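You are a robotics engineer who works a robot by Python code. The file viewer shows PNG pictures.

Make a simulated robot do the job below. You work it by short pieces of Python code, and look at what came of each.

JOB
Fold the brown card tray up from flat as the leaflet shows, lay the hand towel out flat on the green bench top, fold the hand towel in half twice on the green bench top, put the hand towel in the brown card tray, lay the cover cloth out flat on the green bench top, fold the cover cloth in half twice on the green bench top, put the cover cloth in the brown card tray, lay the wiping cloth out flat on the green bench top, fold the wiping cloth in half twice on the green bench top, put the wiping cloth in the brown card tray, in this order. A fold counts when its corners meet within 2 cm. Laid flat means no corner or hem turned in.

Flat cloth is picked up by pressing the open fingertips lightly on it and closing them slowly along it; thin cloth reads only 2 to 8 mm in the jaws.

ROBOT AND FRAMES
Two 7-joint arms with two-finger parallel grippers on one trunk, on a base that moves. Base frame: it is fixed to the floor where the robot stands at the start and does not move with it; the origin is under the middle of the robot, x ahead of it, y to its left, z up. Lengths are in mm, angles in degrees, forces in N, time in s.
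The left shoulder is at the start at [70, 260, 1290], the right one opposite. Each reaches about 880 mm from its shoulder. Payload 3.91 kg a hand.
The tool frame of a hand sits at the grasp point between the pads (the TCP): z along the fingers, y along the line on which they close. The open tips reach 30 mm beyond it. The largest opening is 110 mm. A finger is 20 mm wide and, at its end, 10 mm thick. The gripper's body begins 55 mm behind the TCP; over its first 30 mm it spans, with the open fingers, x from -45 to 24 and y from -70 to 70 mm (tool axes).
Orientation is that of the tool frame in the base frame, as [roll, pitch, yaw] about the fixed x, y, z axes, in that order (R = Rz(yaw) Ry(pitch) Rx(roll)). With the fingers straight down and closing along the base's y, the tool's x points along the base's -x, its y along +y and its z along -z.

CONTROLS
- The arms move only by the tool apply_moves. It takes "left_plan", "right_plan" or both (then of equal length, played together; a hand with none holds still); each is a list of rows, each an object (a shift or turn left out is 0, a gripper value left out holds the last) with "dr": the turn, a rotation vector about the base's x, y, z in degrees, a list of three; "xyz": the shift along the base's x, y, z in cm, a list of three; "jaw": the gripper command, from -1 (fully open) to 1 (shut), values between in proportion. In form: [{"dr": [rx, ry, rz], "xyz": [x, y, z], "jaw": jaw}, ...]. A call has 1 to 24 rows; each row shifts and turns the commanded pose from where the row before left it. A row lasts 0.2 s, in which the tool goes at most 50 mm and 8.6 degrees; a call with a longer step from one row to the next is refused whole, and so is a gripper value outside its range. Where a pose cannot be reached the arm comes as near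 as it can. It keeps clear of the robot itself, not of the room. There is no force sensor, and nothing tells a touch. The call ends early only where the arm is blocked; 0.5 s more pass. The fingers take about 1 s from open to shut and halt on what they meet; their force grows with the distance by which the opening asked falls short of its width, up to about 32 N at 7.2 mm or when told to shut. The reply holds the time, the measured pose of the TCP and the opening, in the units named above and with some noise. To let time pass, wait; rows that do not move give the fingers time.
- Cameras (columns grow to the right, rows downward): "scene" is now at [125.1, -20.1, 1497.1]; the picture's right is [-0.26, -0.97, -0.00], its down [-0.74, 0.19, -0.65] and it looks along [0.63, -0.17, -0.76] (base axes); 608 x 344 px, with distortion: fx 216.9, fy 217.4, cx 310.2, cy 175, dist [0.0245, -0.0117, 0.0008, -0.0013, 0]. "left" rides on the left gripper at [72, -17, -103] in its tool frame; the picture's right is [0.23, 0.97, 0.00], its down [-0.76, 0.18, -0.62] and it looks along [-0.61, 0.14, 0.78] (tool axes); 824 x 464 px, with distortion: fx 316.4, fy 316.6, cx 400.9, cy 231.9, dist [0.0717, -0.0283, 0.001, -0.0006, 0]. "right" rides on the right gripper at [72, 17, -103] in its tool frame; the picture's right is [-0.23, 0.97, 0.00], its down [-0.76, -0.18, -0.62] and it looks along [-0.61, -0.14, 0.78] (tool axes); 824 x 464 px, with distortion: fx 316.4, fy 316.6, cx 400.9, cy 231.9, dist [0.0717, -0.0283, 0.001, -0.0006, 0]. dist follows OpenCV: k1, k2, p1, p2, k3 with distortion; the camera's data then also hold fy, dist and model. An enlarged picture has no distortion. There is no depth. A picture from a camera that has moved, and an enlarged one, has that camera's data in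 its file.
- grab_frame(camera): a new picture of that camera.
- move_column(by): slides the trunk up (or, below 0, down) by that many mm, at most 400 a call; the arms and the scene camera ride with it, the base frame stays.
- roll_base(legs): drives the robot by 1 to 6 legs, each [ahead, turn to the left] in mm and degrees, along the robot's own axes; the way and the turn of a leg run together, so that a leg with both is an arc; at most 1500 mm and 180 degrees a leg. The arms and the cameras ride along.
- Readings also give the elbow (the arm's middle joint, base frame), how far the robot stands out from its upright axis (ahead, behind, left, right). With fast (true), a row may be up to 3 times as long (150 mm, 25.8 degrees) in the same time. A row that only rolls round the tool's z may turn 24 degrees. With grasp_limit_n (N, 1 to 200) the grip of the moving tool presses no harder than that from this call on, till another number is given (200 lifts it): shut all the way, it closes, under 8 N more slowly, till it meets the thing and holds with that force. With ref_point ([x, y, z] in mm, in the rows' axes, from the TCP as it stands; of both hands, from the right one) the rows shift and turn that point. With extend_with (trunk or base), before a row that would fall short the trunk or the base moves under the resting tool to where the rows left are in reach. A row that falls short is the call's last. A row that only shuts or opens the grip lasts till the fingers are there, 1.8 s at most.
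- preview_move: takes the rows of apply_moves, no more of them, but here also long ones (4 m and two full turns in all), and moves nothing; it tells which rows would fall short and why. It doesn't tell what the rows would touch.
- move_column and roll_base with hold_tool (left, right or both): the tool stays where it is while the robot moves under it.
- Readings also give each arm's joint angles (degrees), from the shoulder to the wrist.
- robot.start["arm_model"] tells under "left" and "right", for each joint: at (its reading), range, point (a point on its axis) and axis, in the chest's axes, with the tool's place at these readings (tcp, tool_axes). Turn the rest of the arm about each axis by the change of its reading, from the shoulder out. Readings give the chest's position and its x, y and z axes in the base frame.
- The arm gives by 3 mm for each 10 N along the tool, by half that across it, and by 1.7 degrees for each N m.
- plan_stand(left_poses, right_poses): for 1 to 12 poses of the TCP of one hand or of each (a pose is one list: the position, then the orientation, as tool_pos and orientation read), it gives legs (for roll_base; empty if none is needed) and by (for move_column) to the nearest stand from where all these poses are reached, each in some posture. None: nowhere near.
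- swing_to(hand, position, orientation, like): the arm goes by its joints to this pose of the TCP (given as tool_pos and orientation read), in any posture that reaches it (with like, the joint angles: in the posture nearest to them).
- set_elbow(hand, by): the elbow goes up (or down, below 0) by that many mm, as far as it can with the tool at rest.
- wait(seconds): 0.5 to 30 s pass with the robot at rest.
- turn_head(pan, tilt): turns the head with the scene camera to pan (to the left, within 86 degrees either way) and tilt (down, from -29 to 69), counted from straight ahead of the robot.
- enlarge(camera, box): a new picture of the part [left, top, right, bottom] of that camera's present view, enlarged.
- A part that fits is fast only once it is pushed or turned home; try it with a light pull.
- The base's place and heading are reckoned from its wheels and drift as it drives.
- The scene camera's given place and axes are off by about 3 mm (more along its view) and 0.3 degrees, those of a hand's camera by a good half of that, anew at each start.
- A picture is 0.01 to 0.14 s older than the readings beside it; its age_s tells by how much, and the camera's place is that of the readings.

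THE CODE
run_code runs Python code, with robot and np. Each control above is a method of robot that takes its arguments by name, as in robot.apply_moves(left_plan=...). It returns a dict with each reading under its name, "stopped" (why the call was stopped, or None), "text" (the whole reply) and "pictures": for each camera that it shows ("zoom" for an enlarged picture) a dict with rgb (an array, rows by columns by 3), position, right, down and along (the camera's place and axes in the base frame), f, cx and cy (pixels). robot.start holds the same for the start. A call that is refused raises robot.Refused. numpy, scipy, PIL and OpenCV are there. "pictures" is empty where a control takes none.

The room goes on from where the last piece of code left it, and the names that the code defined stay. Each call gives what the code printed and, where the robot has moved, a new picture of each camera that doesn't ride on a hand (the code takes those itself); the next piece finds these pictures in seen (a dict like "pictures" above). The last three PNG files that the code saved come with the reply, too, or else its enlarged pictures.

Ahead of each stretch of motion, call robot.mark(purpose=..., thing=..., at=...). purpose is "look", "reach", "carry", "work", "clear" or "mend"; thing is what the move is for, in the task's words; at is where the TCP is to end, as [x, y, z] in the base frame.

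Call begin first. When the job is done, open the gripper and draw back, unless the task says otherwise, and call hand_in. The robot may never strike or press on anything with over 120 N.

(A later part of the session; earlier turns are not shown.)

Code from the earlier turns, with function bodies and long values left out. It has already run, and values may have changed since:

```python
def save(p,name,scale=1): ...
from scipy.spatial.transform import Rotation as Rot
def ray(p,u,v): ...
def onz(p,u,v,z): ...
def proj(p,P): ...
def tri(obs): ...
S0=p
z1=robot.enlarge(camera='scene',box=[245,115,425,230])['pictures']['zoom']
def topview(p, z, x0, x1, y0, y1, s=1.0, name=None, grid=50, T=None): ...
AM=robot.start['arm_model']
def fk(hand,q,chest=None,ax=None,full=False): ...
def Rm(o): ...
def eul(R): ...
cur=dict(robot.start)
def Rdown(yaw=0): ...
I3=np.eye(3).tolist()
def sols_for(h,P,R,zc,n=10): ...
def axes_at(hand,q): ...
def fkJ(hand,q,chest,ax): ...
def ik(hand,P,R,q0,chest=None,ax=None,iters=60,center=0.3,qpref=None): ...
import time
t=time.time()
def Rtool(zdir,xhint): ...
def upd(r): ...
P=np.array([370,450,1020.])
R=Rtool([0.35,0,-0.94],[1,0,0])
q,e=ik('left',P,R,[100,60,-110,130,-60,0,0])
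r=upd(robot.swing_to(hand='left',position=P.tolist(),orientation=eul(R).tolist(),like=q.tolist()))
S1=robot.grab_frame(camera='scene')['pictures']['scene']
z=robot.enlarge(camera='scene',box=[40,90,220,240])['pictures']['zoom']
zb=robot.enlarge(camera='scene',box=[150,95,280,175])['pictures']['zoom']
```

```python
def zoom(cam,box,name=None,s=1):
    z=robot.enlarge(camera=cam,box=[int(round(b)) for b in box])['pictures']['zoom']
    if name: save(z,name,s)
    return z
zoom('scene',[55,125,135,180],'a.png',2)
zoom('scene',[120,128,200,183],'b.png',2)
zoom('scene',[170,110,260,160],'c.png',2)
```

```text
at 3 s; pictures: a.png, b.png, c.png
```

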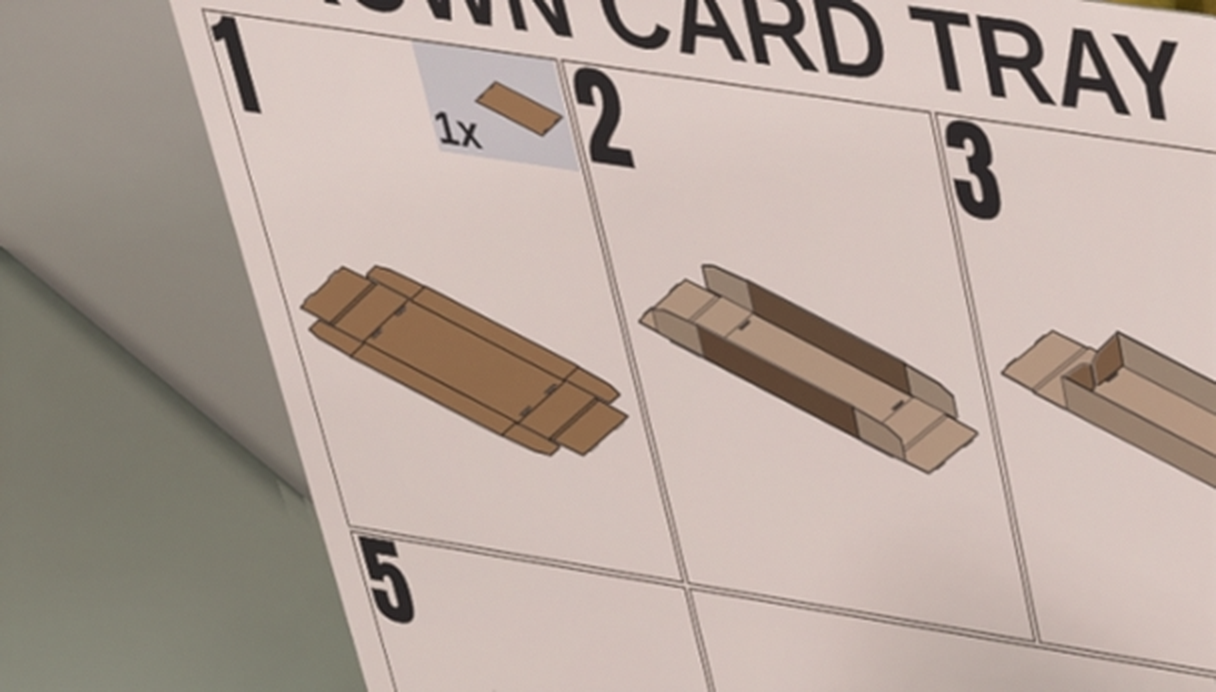

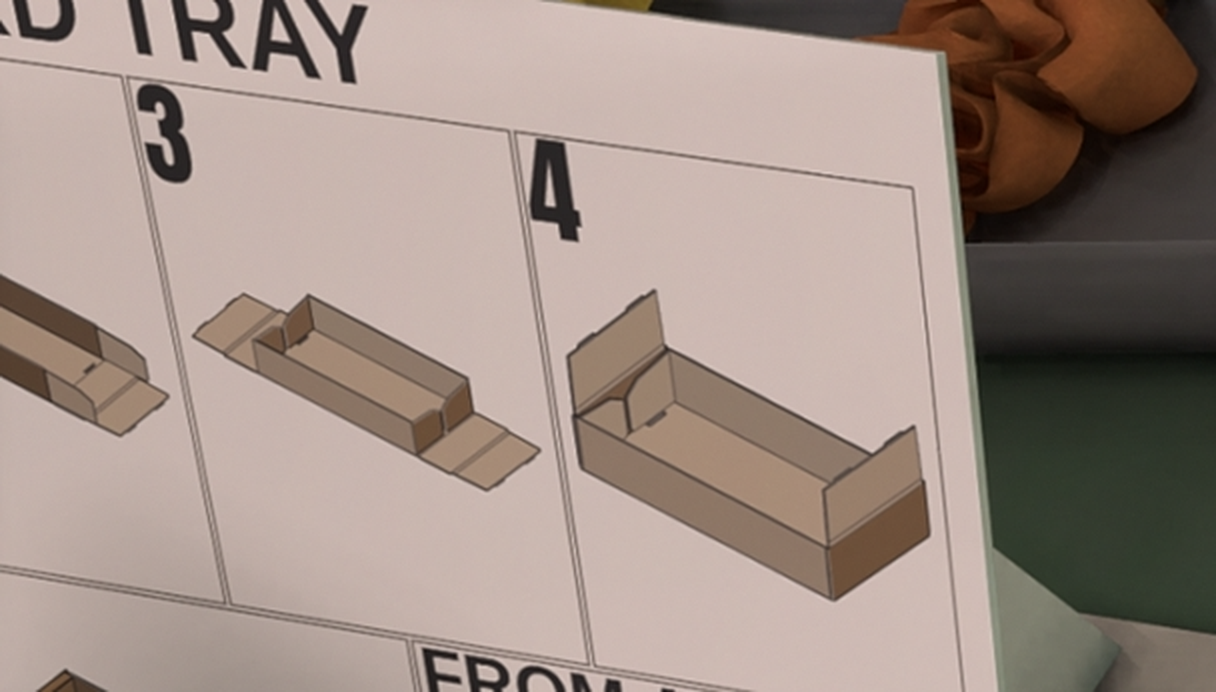

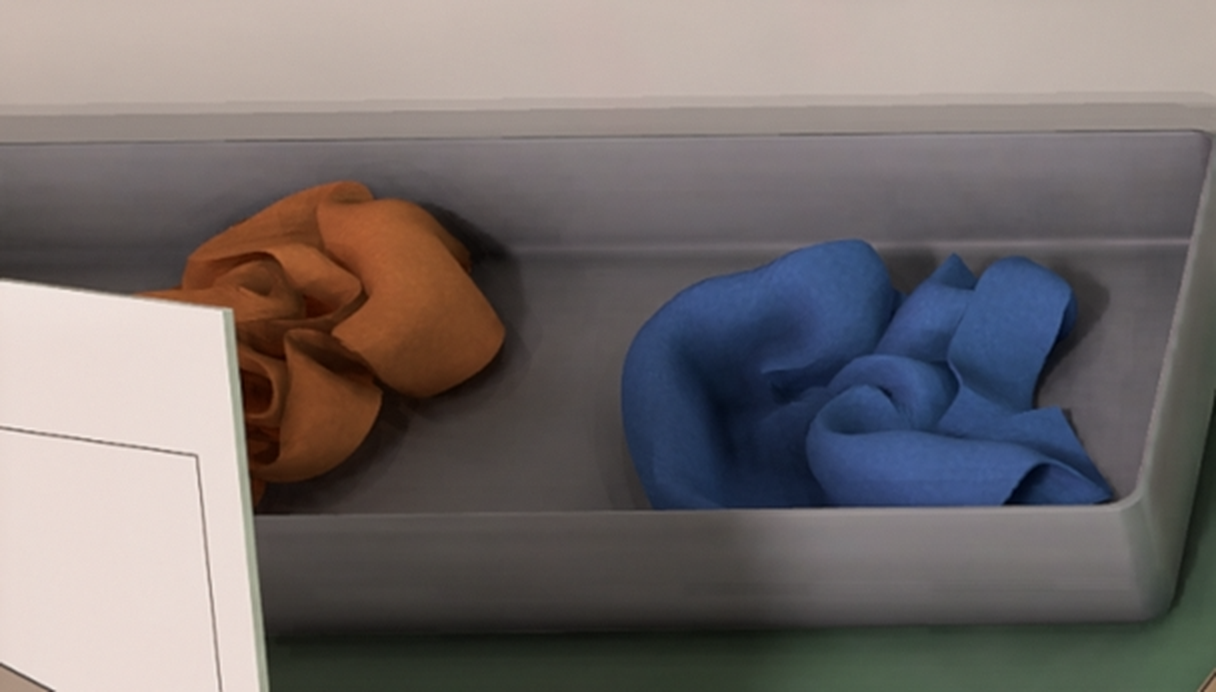

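```python
a=np.radians(-14.1)
TB=(np.array([[np.cos(a),-np.sin(a)],[np.sin(a),np.cos(a)]]),np.array([334.3,-381.4]))
topview(S1,854,-150,700,-250,1250,0.9,'top.png',50,TB)
L1=robot.grab_frame(camera='left')['pictures']['left']; save(L1,'l.png')
zoom('scene',[110,110,190,150],'c.png',2)
```

```text
at 3 s; pictures: top.png, l.png, c.png
```

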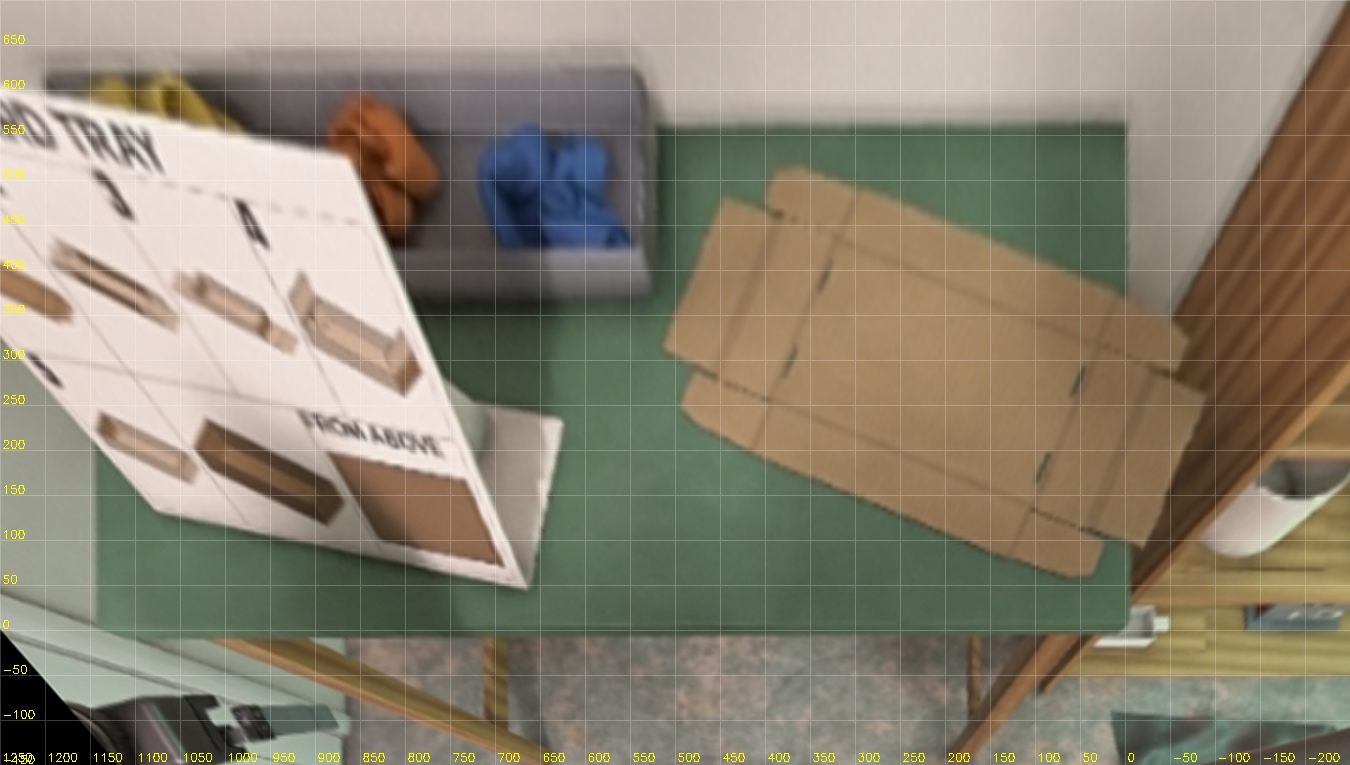

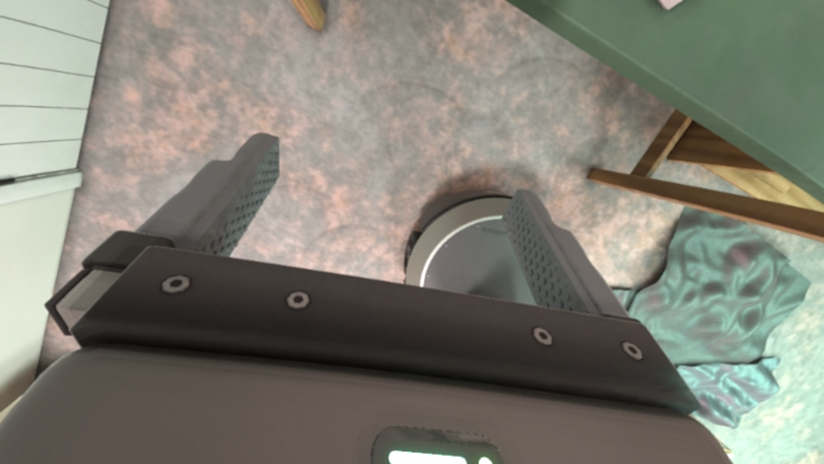

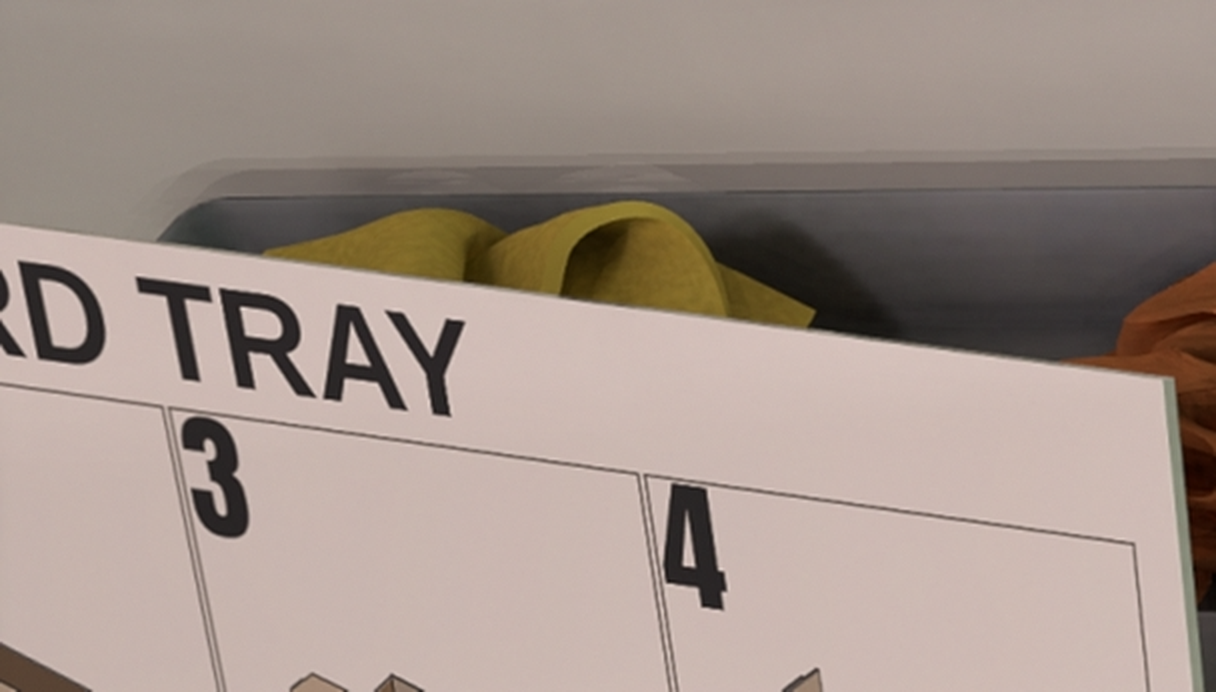

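```python
zz=zoom('scene',[250,120,415,230])
pts={k:onz(z1,*uv,856) for k,uv in dict(NR=(393,259),NL=(153,184),FL=(213,90),FR=(425,146)).items()}
print(pts)
c=np.mean([pts[k] for k in pts],0)[:2]
d=(pts['NL']-pts['NR']+pts['FL']-pts['FR'])[:2]; ang=np.degrees(np.arctan2(d[1],d[0]))-90; print(c,ang,np.linalg.norm(d)/2)
def T2(c,ang):
    a=np.radians(ang); return (np.array([[np.cos(a),-np.sin(a)],[np.sin(a),np.cos(a)]]),np.array(c,float))
TK=T2(c,ang)
topview(zz,856,-180,180,-310,310,2.4,'top.png',20,TK)
zl=zoom('scene',[250,125,310,185]); topview(zl,856,-180,180,100,310,3,'top2.png',20,TK)
zr=zoom('scene',[350,148,425,223]); topview(zr,856,-180,180,-310,-100,3,'top3.png',20,TK)
```

```text
{'NR': array([ 487.7, -313.1,  856. ]), 'NL': array([672.1, -63.1, 856. ]), 'FL': array([ 826.4, -180.3,  856. ]), 'FR': array([ 644.5, -429.5,  856. ])}
[ 657.7 -246.5] -36.268303886197074 309.59686136512056
at 3 s; pictures: top.png, top2.png, top3.png
```

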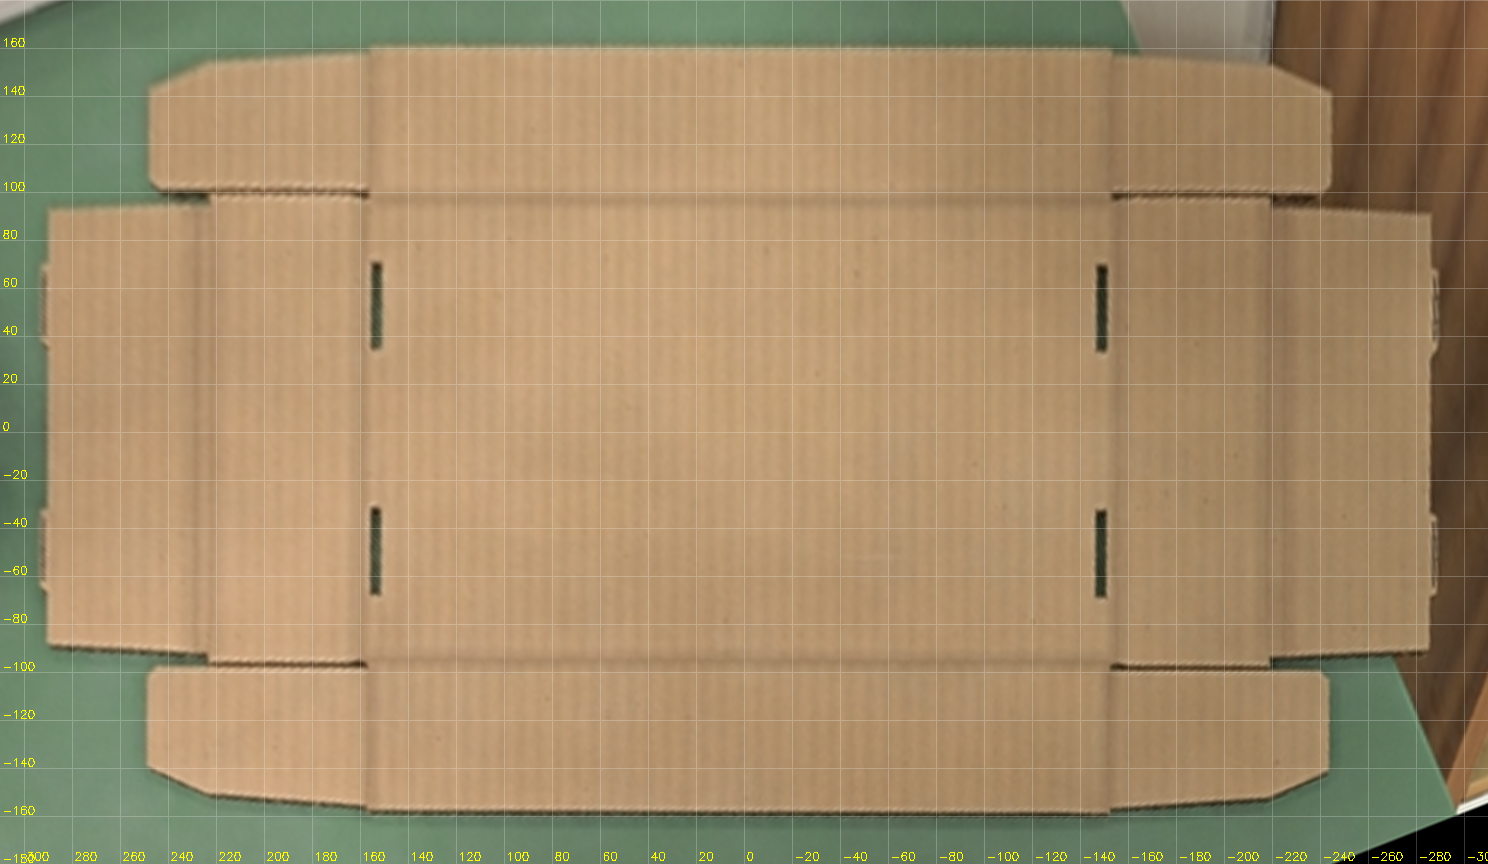

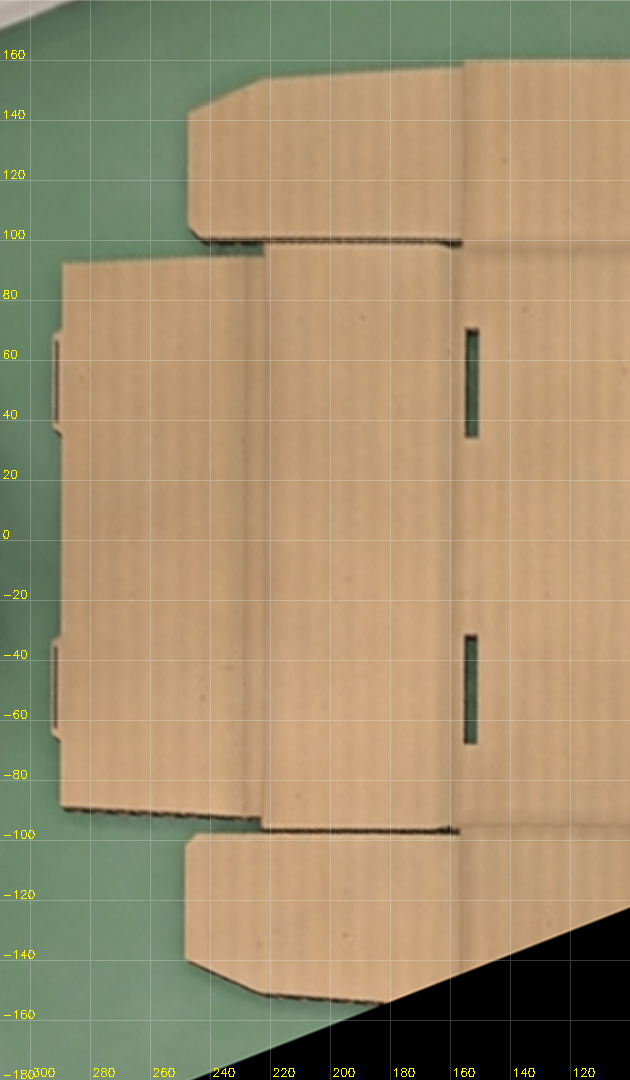

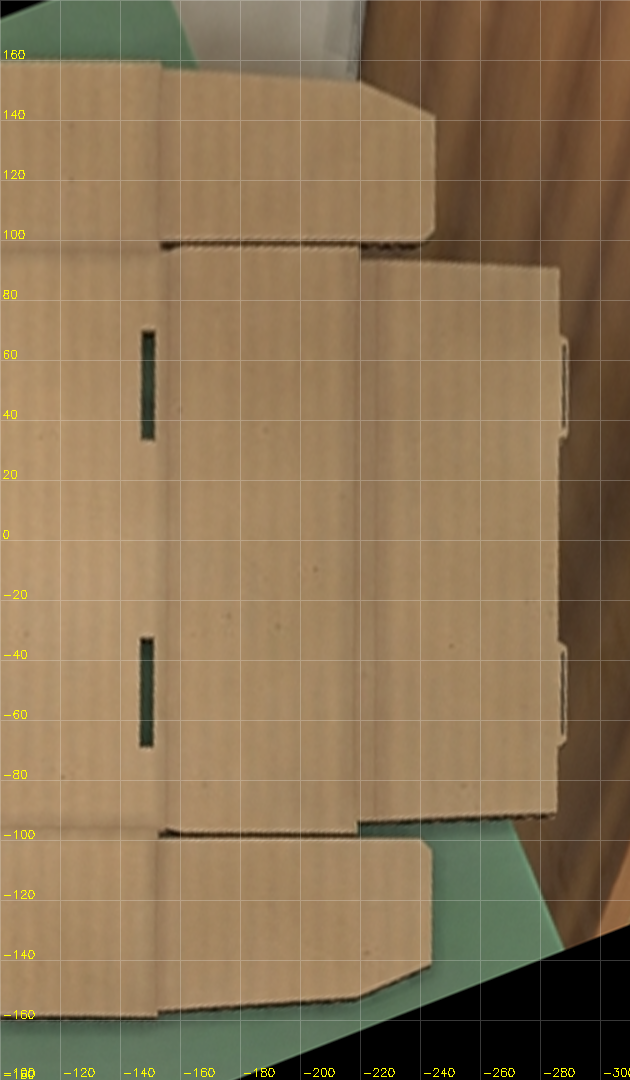

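```python
def toB(P):  # base -> bench coords
    P=np.atleast_2d(P); return np.c_[(P[:,:2]-TB[1])@TB[0],P[:,2]]
ch=np.array(cur['chest position']); ax=cur['chest axes']
qr=np.array(cur['right_joint angles'])
P=np.array([330,-290,1010.]); R=Rtool([0,0.15,-1],[0,-1,0])
for q0 in ([90,40,-100,130,-70,0,0],[-30,120,20,130,-60,0,0],[20,100,-10,130,-60,0,0]):
    q,e=ik('right',P,R,q0); print('sol',q,round(e,1))
    for t in np.linspace(0,1,9):
        p,r,pts=fk('right',qr+(q-qr)*t,ch,ax,True)
        print('   ',toB(p)[0],r[:,2].round(2),'elbow',toB(pts[3])[0],'wrist',toB(pts[5])[0])
```

```text
sol [ 102.5   55.7 -112.3  144.   -68.9   -5.6   87.4] 15.7
    [ 124.4 -249.7 1172.4] [ 0.  0. -1.] elbow [-119.4 -224.9 1484.5] wrist [ 124.3 -249.8 1362.4]
    [  66.8 -269.9 1120.4] [ 0.   0.1 -1. ] elbow [-167.1 -269.9 1446.1] wrist [  69.5 -285.1 1309.8]
    [  29.2 -243.7 1056.8] [ 0.   0.2 -1. ] elbow [-192.3 -299.1 1390.8] wrist [  36.7 -279.3 1243.3]
    [  11.8 -181.8 1002.5] [-0.   0.3 -0.9] elbow [-191.2 -310.9 1331.5] wrist [  25.9 -237.  1183.7]
    [   6.4 -101.2  970.1] [-0.   0.4 -0.9] elbow [-165.3 -305.9 1281.3] wrist [  28.2 -169.6 1146. ]
    [  3.1 -20.8 961.4] [-0.1  0.4 -0.9] elbow [-121.1 -286.2 1251.2] wrist [  31.4  -92.8 1134.9]
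    [ -3.5  43.3 969.8] [-0.1  0.4 -0.9] elbow [ -68.8 -255.2 1248.4] wrist [  26.5  -22.  1145.7]
    [-11.4  80.7 987. ] [-0.1  0.3 -1. ] elbow [ -20.  -217.2 1274.8] wrist [  11.3   31.2 1169. ]
    [ -14.8   88.  1009.3] [ 0.   0.1 -1. ] elbow [  13.9 -176.3 1327.4] wrist [ -10.5   60.8 1197.3]
sol [-55.  137.8  28.4 144.  -39.3 -10.   82.4] 4.9
    [ 124.4 -249.7 1172.4] [ 0.  0. -1.] elbow [-119.4 -224.9 1484.5] wrist [ 124.3 -249.8 1362.4]
    [ 132.6 -213.4 1149.9] [-0.  -0.1 -1. ] elbow [-101.9 -212.8 1485.8] wrist [ 133.4 -202.  1339.5]
    [ 135.3 -173.2 1125.5] [-0.  -0.1 -1. ] elbow [ -83.9 -200.3 1484.8] wrist [ 134.4 -154.2 1314.6]
    [ 131.  -129.7 1100.2] [-0.  -0.1 -1. ] elbow [ -65.8 -187.4 1481.7] wrist [ 126.9 -107.9 1288.9]
    [ 118.2  -84.1 1075. ] [ 0.  -0.1 -1. ] elbow [ -47.6 -174.2 1476.2] wrist [ 111.1  -64.3 1263.8]
    [  96.3  -37.8 1051.5] [ 0.  -0.1 -1. ] elbow [ -29.7 -160.7 1468.4] wrist [  87.7  -24.7 1240.9]
    [  65.     7.5 1031.6] [ 0. -0. -1.] elbow [ -12.2 -147.2 1458.4] wrist [  57.5    9.9 1221.5]
    [  25.    49.9 1017.1] [ 0.   0.1 -1. ] elbow [   4.4 -133.5 1446.1] wrist [  22.    38.5 1206.7]
    [ -22.4   87.7 1009.6] [ 0.   0.1 -1. ] elbow [  20.1 -119.9 1431.6] wrist [ -16.9   60.4 1197.6]
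sol [-55.  137.8  28.4 144.  -39.3 -10.   82.4] 4.9
    [ 124.4 -249.7 1172.4] [ 0.  0. -1.] elbow [-119.4 -224.9 1484.5] wrist [ 124.3 -249.8 1362.4]
    [ 132.6 -213.4 1149.9] [-0.  -0.1 -1. ] elbow [-101.9 -212.8 1485.8] wrist [ 133.4 -202.  1339.5]
    [ 135.3 -173.2 1125.5] [-0.  -0.1 -1. ] elbow [ -83.9 -200.3 1484.8] wrist [ 134.4 -154.2 1314.6]
    [ 131.  -129.7 1100.2] [-0.  -0.1 -1. ] elbow [ -65.8 -187.4 1481.7] wrist [ 126.9 -107.9 1288.9]
    [ 118.2  -84.1 1075. ] [ 0.  -0.1 -1. ] elbow [ -47.6 -174.2 1476.2] wrist [ 111.1  -64.3 1263.8]
    [  96.3  -37.8 1051.5] [ 0.  -0.1 -1. ] elbow [ -29.7 -160.7 1468.5] wrist [  87.7  -24.7 1240.9]
    [  65.     7.5 1031.6] [ 0. -0. -1.] elbow [ -12.2 -147.1 1458.4] wrist [  57.5    9.9 1221.5]
    [  25.    49.9 1017.1] [ 0.   0.1 -1. ] elbow [   4.4 -133.5 1446.1] wrist [  22.    38.5 1206.7]
    [ -22.4   87.7 1009.6] [ 0.   0.1 -1. ] elbow [  20.1 -119.8 1431.6] wrist [ -16.9   60.4 1197.6]
at 3 s; pictures: none, as the robot has not moved
```

```python
P=np.array([360,-200,980.]); R=Rtool([0.05,0.12,-1],[0,-1,0])
q,e=ik('right',P,R,[90,40,-100,130,-70,0,0]); print('sol',q,round(e,1))
for t in np.linspace(0,1,9):
    p,r,pts=fk('right',qr+(q-qr)*t,ch,ax,True)
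    print('   ',toB(p)[0],r[:,2].round(2),'elbow',toB(pts[3])[0])
if e<1:
    robot.mark(purpose='reach',thing='brown card tray',at=P.tolist())
    r=upd(robot.swing_to(hand='right',position=P.tolist(),orientation=eul(R).tolist(),like=q.tolist())); print(r['text'])
    R1=robot.grab_frame(camera='right')['pictures']['right']; save(R1,'r.png')
```

```text
sol [  97.8   33.9 -114.1  140.1  -65.9  -15.   101.6] 0.0
    [ 124.4 -249.7 1172.4] [ 0.  0. -1.] elbow [-119.4 -224.9 1484.5]
    [  65.4 -268.9 1098.3] [ 0.   0.1 -1. ] elbow [-164.5 -276.8 1429.1]
    [  30.7 -227.5 1015.9] [ 0.   0.2 -1. ] elbow [-181.5 -304.5 1355.9]
    [  18.  -141.4  952.3] [-0.   0.4 -0.9] elbow [-166.6 -306.3 1282.3]
    [ 14.5 -35.  921.3] [-0.1  0.4 -0.9] elbow [-123.6 -283.6 1225.2]
    [  7.5  65.7 920.3] [-0.1  0.5 -0.9] elbow [ -63.1 -240.3 1197.6]
    [ -6.4 140.8 936.4] [-0.1  0.4 -0.9] elbow [   0.5 -182.2 1206. ]
    [-19.4 179.8 957.1] [-0.1  0.3 -1. ] elbow [  52.3 -115.8 1249.3]
    [-19.3 182.2 980. ] [ 0.1  0.1 -1. ] elbow [  79.5  -47.1 1320. ]
time_s: 7.6
left_tool_pos: [368.8, 449.8, 1020.2]
left_orientation: [180.0, -20.5, -0.1]
left_opening: 110.0
left_joint angles: [86.8, 84.9, -91.9, 138.1, -73.8, -20.1, -39.8]
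left_elbow: [136.0, 631.3, 1287.7]
right_tool_pos: [360.2, -199.9, 980.4]
right_orientation: [-177.4, 6.8, -89.7]
right_opening: 110.1
right_joint angles: [97.8, 33.5, -115.4, 139.1, -64.7, -15.3, 100.9]
right_elbow: [400.4, -442.3, 1321.7]
trunk travel left (down, up): [-800.0, 140.0]
robot x, y, heading: [-0.9, 1.1, -0.3]
stands out: [467.0, 284.0, 704.0, 521.0]
chest position: [0.1, 0.0, 1292.9]
chest axes: [[1.0, 0.0, -0.0001], [0.0, 1.0, -0.0002], [0.0001, 0.0002, 1.0]]
head pan, tilt: [-14.8, 49.6]
at 8 s; pictures: scene, r.png
```

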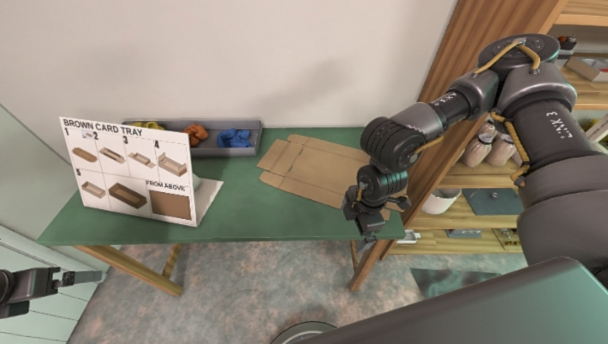

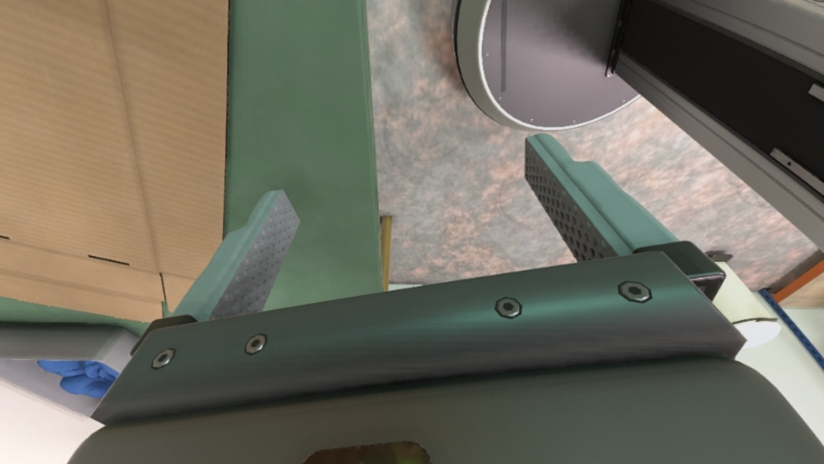

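```python
from scipy.spatial.transform import Slerp
def Rz(a): return Rot.from_euler('z',a,degrees=True).as_matrix()
def Rx(a): return Rot.from_euler('x',a,degrees=True).as_matrix()
def Ry(a): return Rot.from_euler('y',a,degrees=True).as_matrix()
BF={'R':Rz(-14.1),'t':np.array([334.3,-381.4,0])}   # bench frame in base frame
def b2w(P): return BF['R']@np.array(P,float)+BF['t']
def w2b(P): return BF['R'].T@(np.array(P,float)-BF['t'])
def camB(p):
    q=dict(p); q['position']=w2b(p['position'])
    for k in('right','down','along'): q[k]=BF['R'].T@np.array(p[k])
    return q
def grab(c,name=None,s=1):
    r=robot.grab_frame(camera=c); p=camB(r['pictures'][c])
    if name: save(p,name,s)
    return p
def zoom(cam,box,name=None,s=1):
    z=camB(robot.enlarge(camera=cam,box=[int(round(b)) for b in box])['pictures']['zoom'])
    if name: save(z,name,s)
    return z
def meas(h): return w2b(cur[h+'_tool_pos']), BF['R'].T@Rm(cur[h+'_orientation'])
cmd={}; jawc={'left':-1.,'right':-1.}
def sync(h=None):
    for k in ([h] if h else ['left','right']): cmd[k]=meas(k)
sync()
def J(mm): return float(np.clip(1-2*mm/110.,-1,1))
def mark(purpose,thing,at): robot.mark(purpose=purpose,thing=thing,at=[float(x) for x in np.round(b2w(at),1)])
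def rang(A,B): return np.degrees(np.linalg.norm(Rot.from_matrix(B@A.T).as_rotvec()))
def rint(A,B,t): return Rot.from_rotvec(Rot.from_matrix(B@A.T).as_rotvec()*t).as_matrix()@A
def expand(L=None,Rr=None,v=40,w=7.5):
    """waypoints: dict(p,R,j,v,n) per hand, same count; returns per-row absolute poses"""
    plans={h:x for h,x in(('left',L),('right',Rr)) if x is not None}
    n=max(len(x) for x in plans.values()); out={h:[] for h in plans}
    st={h:[cmd[h][0].copy(),cmd[h][1].copy(),jawc[h]] for h in plans}
    for i in range(n):
        tg={};N=1
        for h,x in plans.items():
            wp=x[i] if i<len(x) and x[i] is not None else {}
            p=np.array(wp.get('p',st[h][0]),float)+np.array(wp.get('d',[0,0,0])); R=wp.get('R',st[h][1]); j=wp.get('j',st[h][2])
            tg[h]=(p,R,j,wp.get('ramp',False))
            N=max(N,int(np.ceil(np.linalg.norm(p-st[h][0])/wp.get('v',v)-1e-6)),int(np.ceil(rang(st[h][1],R)/wp.get('w',w)-1e-6)),wp.get('n',1))
        for h in plans:
            p,R,j,ramp=tg[h]
            for k in range(1,N+1):
                t=k/N; out[h].append((st[h][0]+(p-st[h][0])*t,rint(st[h][1],R,t),st[h][2]+(j-st[h][2])*t if ramp else j))
            st[h]=[p,R,j]
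    return out
def torows(h,poses,start):
    rows=[];p0,R0=start
    for p,R,j in poses:
        rows.append({'xyz':[float(x) for x in BF['R']@(p-p0)/10],'dr':[float(x) for x in BF['R']@np.degrees(Rot.from_matrix(R@R0.T).as_rotvec())],'jaw':float(j)})
        p0,R0=p,R
    return rows
def status():
    for h in('left','right'):
        p,R=meas(h); print(h,'at',p,'err',p-cmd[h][0],'ang %.1f'%rang(R,cmd[h][1]),'open',cur[h+'_opening'],'q',np.round(cur[h+'_joint angles']).astype(int).tolist(),'elb',np.round(w2b(cur[h+'_elbow'])))
def play(out,quiet=False,**kw):
    n=len(next(iter(out.values()))); k=int(np.ceil(n/24)); cuts=[round(i*n/k) for i in range(k+1)]
    for a,b in zip(cuts[:-1],cuts[1:]):
        args={h+'_plan':torows(h,x[a:b],cmd[h]) for h,x in out.items()}
        r=upd(robot.apply_moves(**args,**kw))
        for h,x in out.items(): cmd[h]=(x[b-1][0].copy(),x[b-1][1].copy()); jawc[h]=x[b-1][2]
        extra=[k for k in r if k not in robot.start and k not in('pictures',)]
        if r['stopped'] or extra:
            print('STOP',r['stopped'],{k:r[k] for k in extra})
            if r['stopped'] or any('short' in k for k in extra):
                status(); 
                for h in out: sync(h)
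                raise RuntimeError('move stopped')
    if not quiet: status()
    return r
def prev(out):
    n=len(next(iter(out.values()))); idx=sorted(set(np.round(np.linspace(0,n-1,min(n,24))).astype(int)))
    args={h+'_plan':torows(h,[x[i] for i in idx],cmd[h]) for h,x in out.items()}
    r=robot.preview_move(**args); return r['text']
def go(L=None,Rr=None,v=40,w=7.5,check=True,quiet=False,**kw):
    out=expand(L,Rr,v,w)
    if check:
        t=prev(out)
        if 'short' in t and 'no row' not in t: print('PREVIEW:',t); raise RuntimeError('preview short')
    return play(out,quiet,**kw)
status()
Rl=Rtool([0,0,-1],[np.cos(np.radians(-22.2)),np.sin(np.radians(-22.2)),0])
out=expand(L=[dict(p=w2b([410,90,990]),R=Rl)])
print(len(out['left']),prev(out))
```

```text
left at [-169.   814.6 1020.2] err [0. 0. 0.] ang 0.0 open 110.0 q [87, 85, -92, 138, -74, -20, -40] elb [-439.  934. 1288.]
right at [-19.1 182.3 980.4] err [0. 0. 0.] ang 0.0 open 110.1 q [98, 34, -115, 139, -65, -15, 101] elb [  79.  -43. 1322.]
10 every row is in reach
at 8 s; pictures: scene
```

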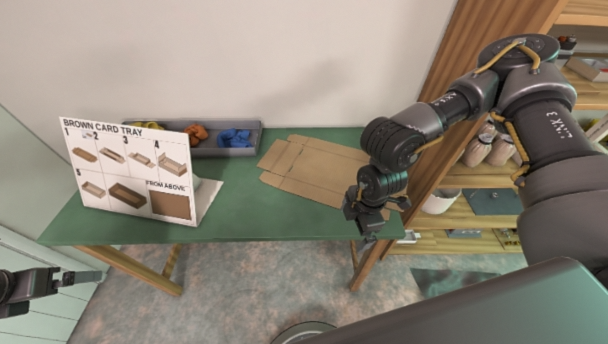

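```python
S1b=camB(S1); zb_=camB(z)
BL=onz(zb_,396/2,528/2,854); BR_=onz(zb_,908/2,627/2,854); print(BL,BR_,np.linalg.norm(BL-BR_))
e=(BL-BR_)/np.linalg.norm(BL-BR_)
for B0,uv in((BR_,(868/2,195/2)),(BL,(279/2,117/2))):
    o,d=ray(zb_,*uv); t=((B0-o)@e)/(d@e); X=o+t*d; print(X,np.linalg.norm(X-B0))
Rl=Rz(-8.1)@Rtool([0,0,-1],[1,0,0])
mark('reach','brown card tray',w2b([410,70,990]))
go(L=[dict(p=w2b([410,70,990]),R=Rl)],check=False)
```

```text
[ 130.4 1073.2  854. ] [ 44.4 663.4 854. ] 418.73680637295473
[ 192.2  632.4 1113.4] 300.1329296507347
[ 277.3 1042.4 1112.9] 299.2126828181151
STOP None {"left joints allow a turn about the tool's z of": [170.0, -180.0]}
left at [-34.5 457.5 990.3] err [2.1 1.2 0.3] ang 0.2 open 110.0 q [99, 8, -110, 117, -70, 0, -5] elb [ -54.  675. 1338.]
right at [-18.6 184.3 980.7] err [0.5 2.  0.3] ang 0.1 open 110.1 q [99, 34, -115, 140, -65, -14, 102] elb [  78.  -48. 1325.]
at 10 s; pictures: scene
```

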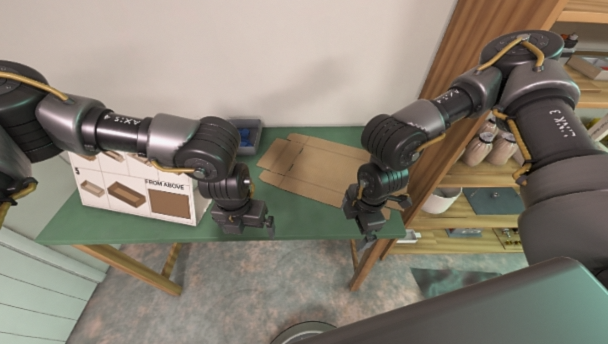

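```python
def simlegs(legs,n=8):
    x,y,h=cur['robot x, y, heading']; p=w2b([x,y,0])[:2]; h=h+14.1; out=[]
    for d,t in legs:
        for k in range(n*5):
            hm=np.radians(h+t/(n*5)/2); p=p+d/(n*5)*np.array([np.cos(hm),np.sin(hm)]); h+=t/(n*5)
            if k%5==4: out.append((p.copy(),h))
    return out
LEAF=np.array([[44.4,663.4,854],[130.4,1073.2,854],[277.3,1042.4,1113],[192.2,632.4,1113]])
def leafdist(P):
    P=np.atleast_2d(P); e1=LEAF[1]-LEAF[0]; e2=LEAF[3]-LEAF[0]; r=P-LEAF[0]
    a=np.clip(r@e1/(e1@e1),0,1); b=np.clip(r@e2/(e2@e2),0,1)
    return np.linalg.norm(r-np.outer(a,e1)-np.outer(b,e2),axis=1)
HANDPTS=np.array([[x,y,z] for x in(-45,24) for y in(-72,0,72) for z in(-55,-85,-135)]+[[x,y,30] for x in(-10,10) for y in(-65,65)]+[[x,y,z] for x in(60,100) for y in(-42,42) for z in(-90,-125)],float)
hl=np.array(cur['left_tool_pos'])+HANDPTS@Rm(cur['left_orientation']).T
er=np.array(cur['right_elbow'])
for legs in ([[70,45],[130,-58.8]],[[0,36],[185,-49.8]],[[60,40],[135,-53.8]],[[40,36],[150,-49.8]]):
    tr=simlegs(legs); dm=[];ds=[]
    for p,h in tr:
        W=hl@Rz(h).T+np.r_[p,0]; dm.append(leafdist(W).min())
        E=Rz(h)@er+np.r_[p,0]; ds.append(np.hypot(max(204-E[0],0),max(E[1]+184,0)))
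    print(legs,tr[-1],'leaf',round(min(dm)),'shelf',round(min(ds)))
```

```text
[[70, 45], [130, -58.8]] (array([-255. ,  390.8]), 2.7977620220553945e-14) leaf 19 shelf 142
[[0, 36], [185, -49.8]] (array([-255.7,  364.8]), -2.531308496145357e-14) leaf 55 shelf 119
[[60, 40], [135, -53.8]] (array([-253.4,  380.9]), 2.6201263381153694e-14) leaf 21 shelf 132
[[40, 36], [150, -49.8]] (array([-253. ,  371.2]), -2.531308496145357e-14) leaf 38 shelf 123
at 10 s; pictures: none, as the robot has not moved
```

```python
mark('reach','brown card tray',[155,435,990])
r=upd(robot.roll_base(legs=[[0,36],[185,-49.8]])); print(r['text'])
sync(); status()
S2=grab('scene','s.png',2)
L2=grab('left','l.png'); R2=grab('right','r.png')
```

```text
time_s: 15.1
left_tool_pos: [593.0, -6.5, 988.9]
left_orientation: [-179.8, 0.0, -37.1]
left_opening: 110.0
left_joint angles: [99.1, 8.4, -109.7, 117.0, -69.8, 0.0, -5.1]
left_elbow: [682.0, 193.8, 1334.3]
right_tool_pos: [473.6, -252.3, 979.7]
right_orientation: [-177.4, 6.9, -105.0]
right_opening: 110.1
right_joint angles: [98.5, 33.5, -115.1, 139.6, -64.9, -14.6, 101.5]
right_elbow: [447.1, -501.4, 1324.6]
trunk travel left (down, up): [-797.0, 143.0]
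robot x, y, heading: [181.0, 34.6, -15.2]
stands out: [512.0, 284.0, 360.0, 522.0]
chest position: [178.2, 32.8, 1286.3]
chest axes: [[0.9659, -0.2589, -0.0003], [0.2589, 0.9659, 0.0006], [0.0001, -0.0006, 1.0]]
head pan, tilt: [-14.8, 49.6]
left at [159.6 426.6 988.9] err [0. 0. 0.] ang 0.0 open 110.0 q [99, 8, -110, 117, -70, 0, -5] elb [ 197.  643. 1334.]
right at [103.7 159.1 979.7] err [0. 0. 0.] ang 0.0 open 110.1 q [98, 34, -115, 140, -65, -15, 102] elb [ 139.  -89. 1325.]
at 15 s; pictures: scene, s.png, l.png, r.png
```

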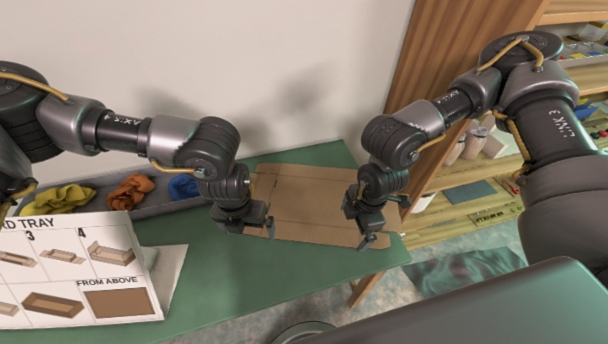

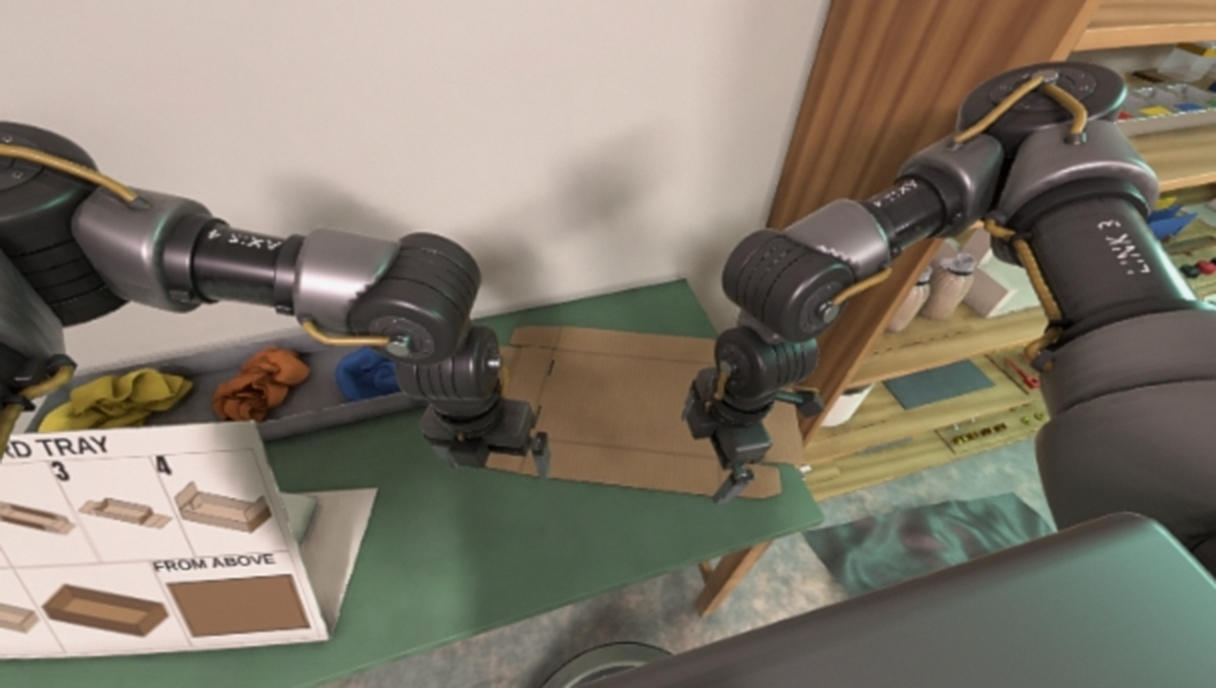

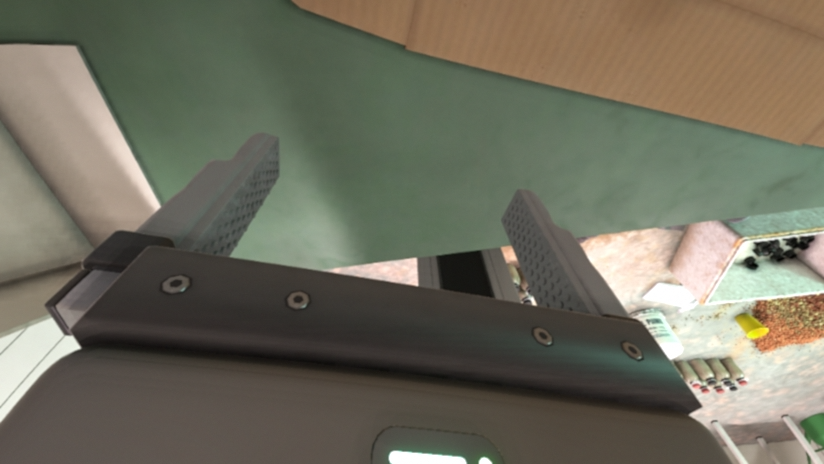

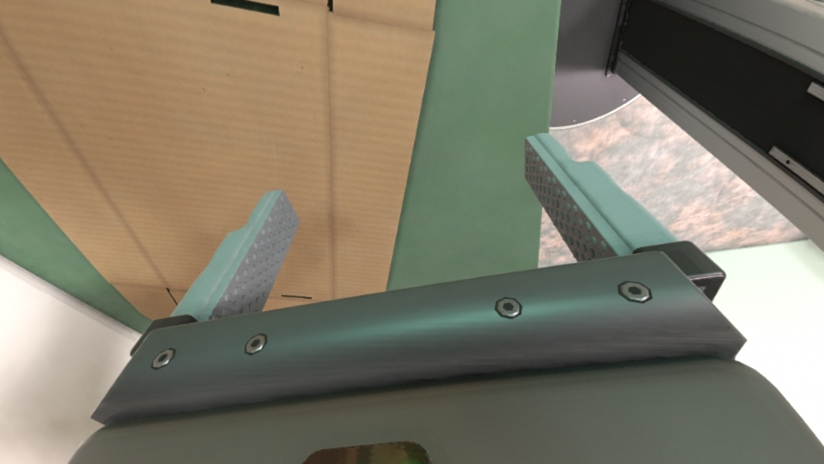

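```python
mark('look','brown card tray',meas('left')[0])
r=upd(robot.turn_head(pan=0,tilt=57))
S2=grab('scene')
topview(S2,854,-100,650,-150,1150,1.0,'top.png',50)
for P in [(470,1000,880),(470,830,880),(470,640,880)]: print(proj(S2,P))
uv=proj(S2,(470,1000,880))[0]; zoom('scene',[uv[0]-45,uv[1]-25,uv[0]+45,uv[1]+25],'a.png',2)
uv=proj(S2,(470,830,880))[0]; zoom('scene',[uv[0]-45,uv[1]-25,uv[0]+45,uv[1]+25],'b.png',2)
```

```text
[[138.8 130.8]]
[[184.5 130.4]]
[[235.1 130. ]]
at 16 s; pictures: scene, top.png, a.png, b.png
```

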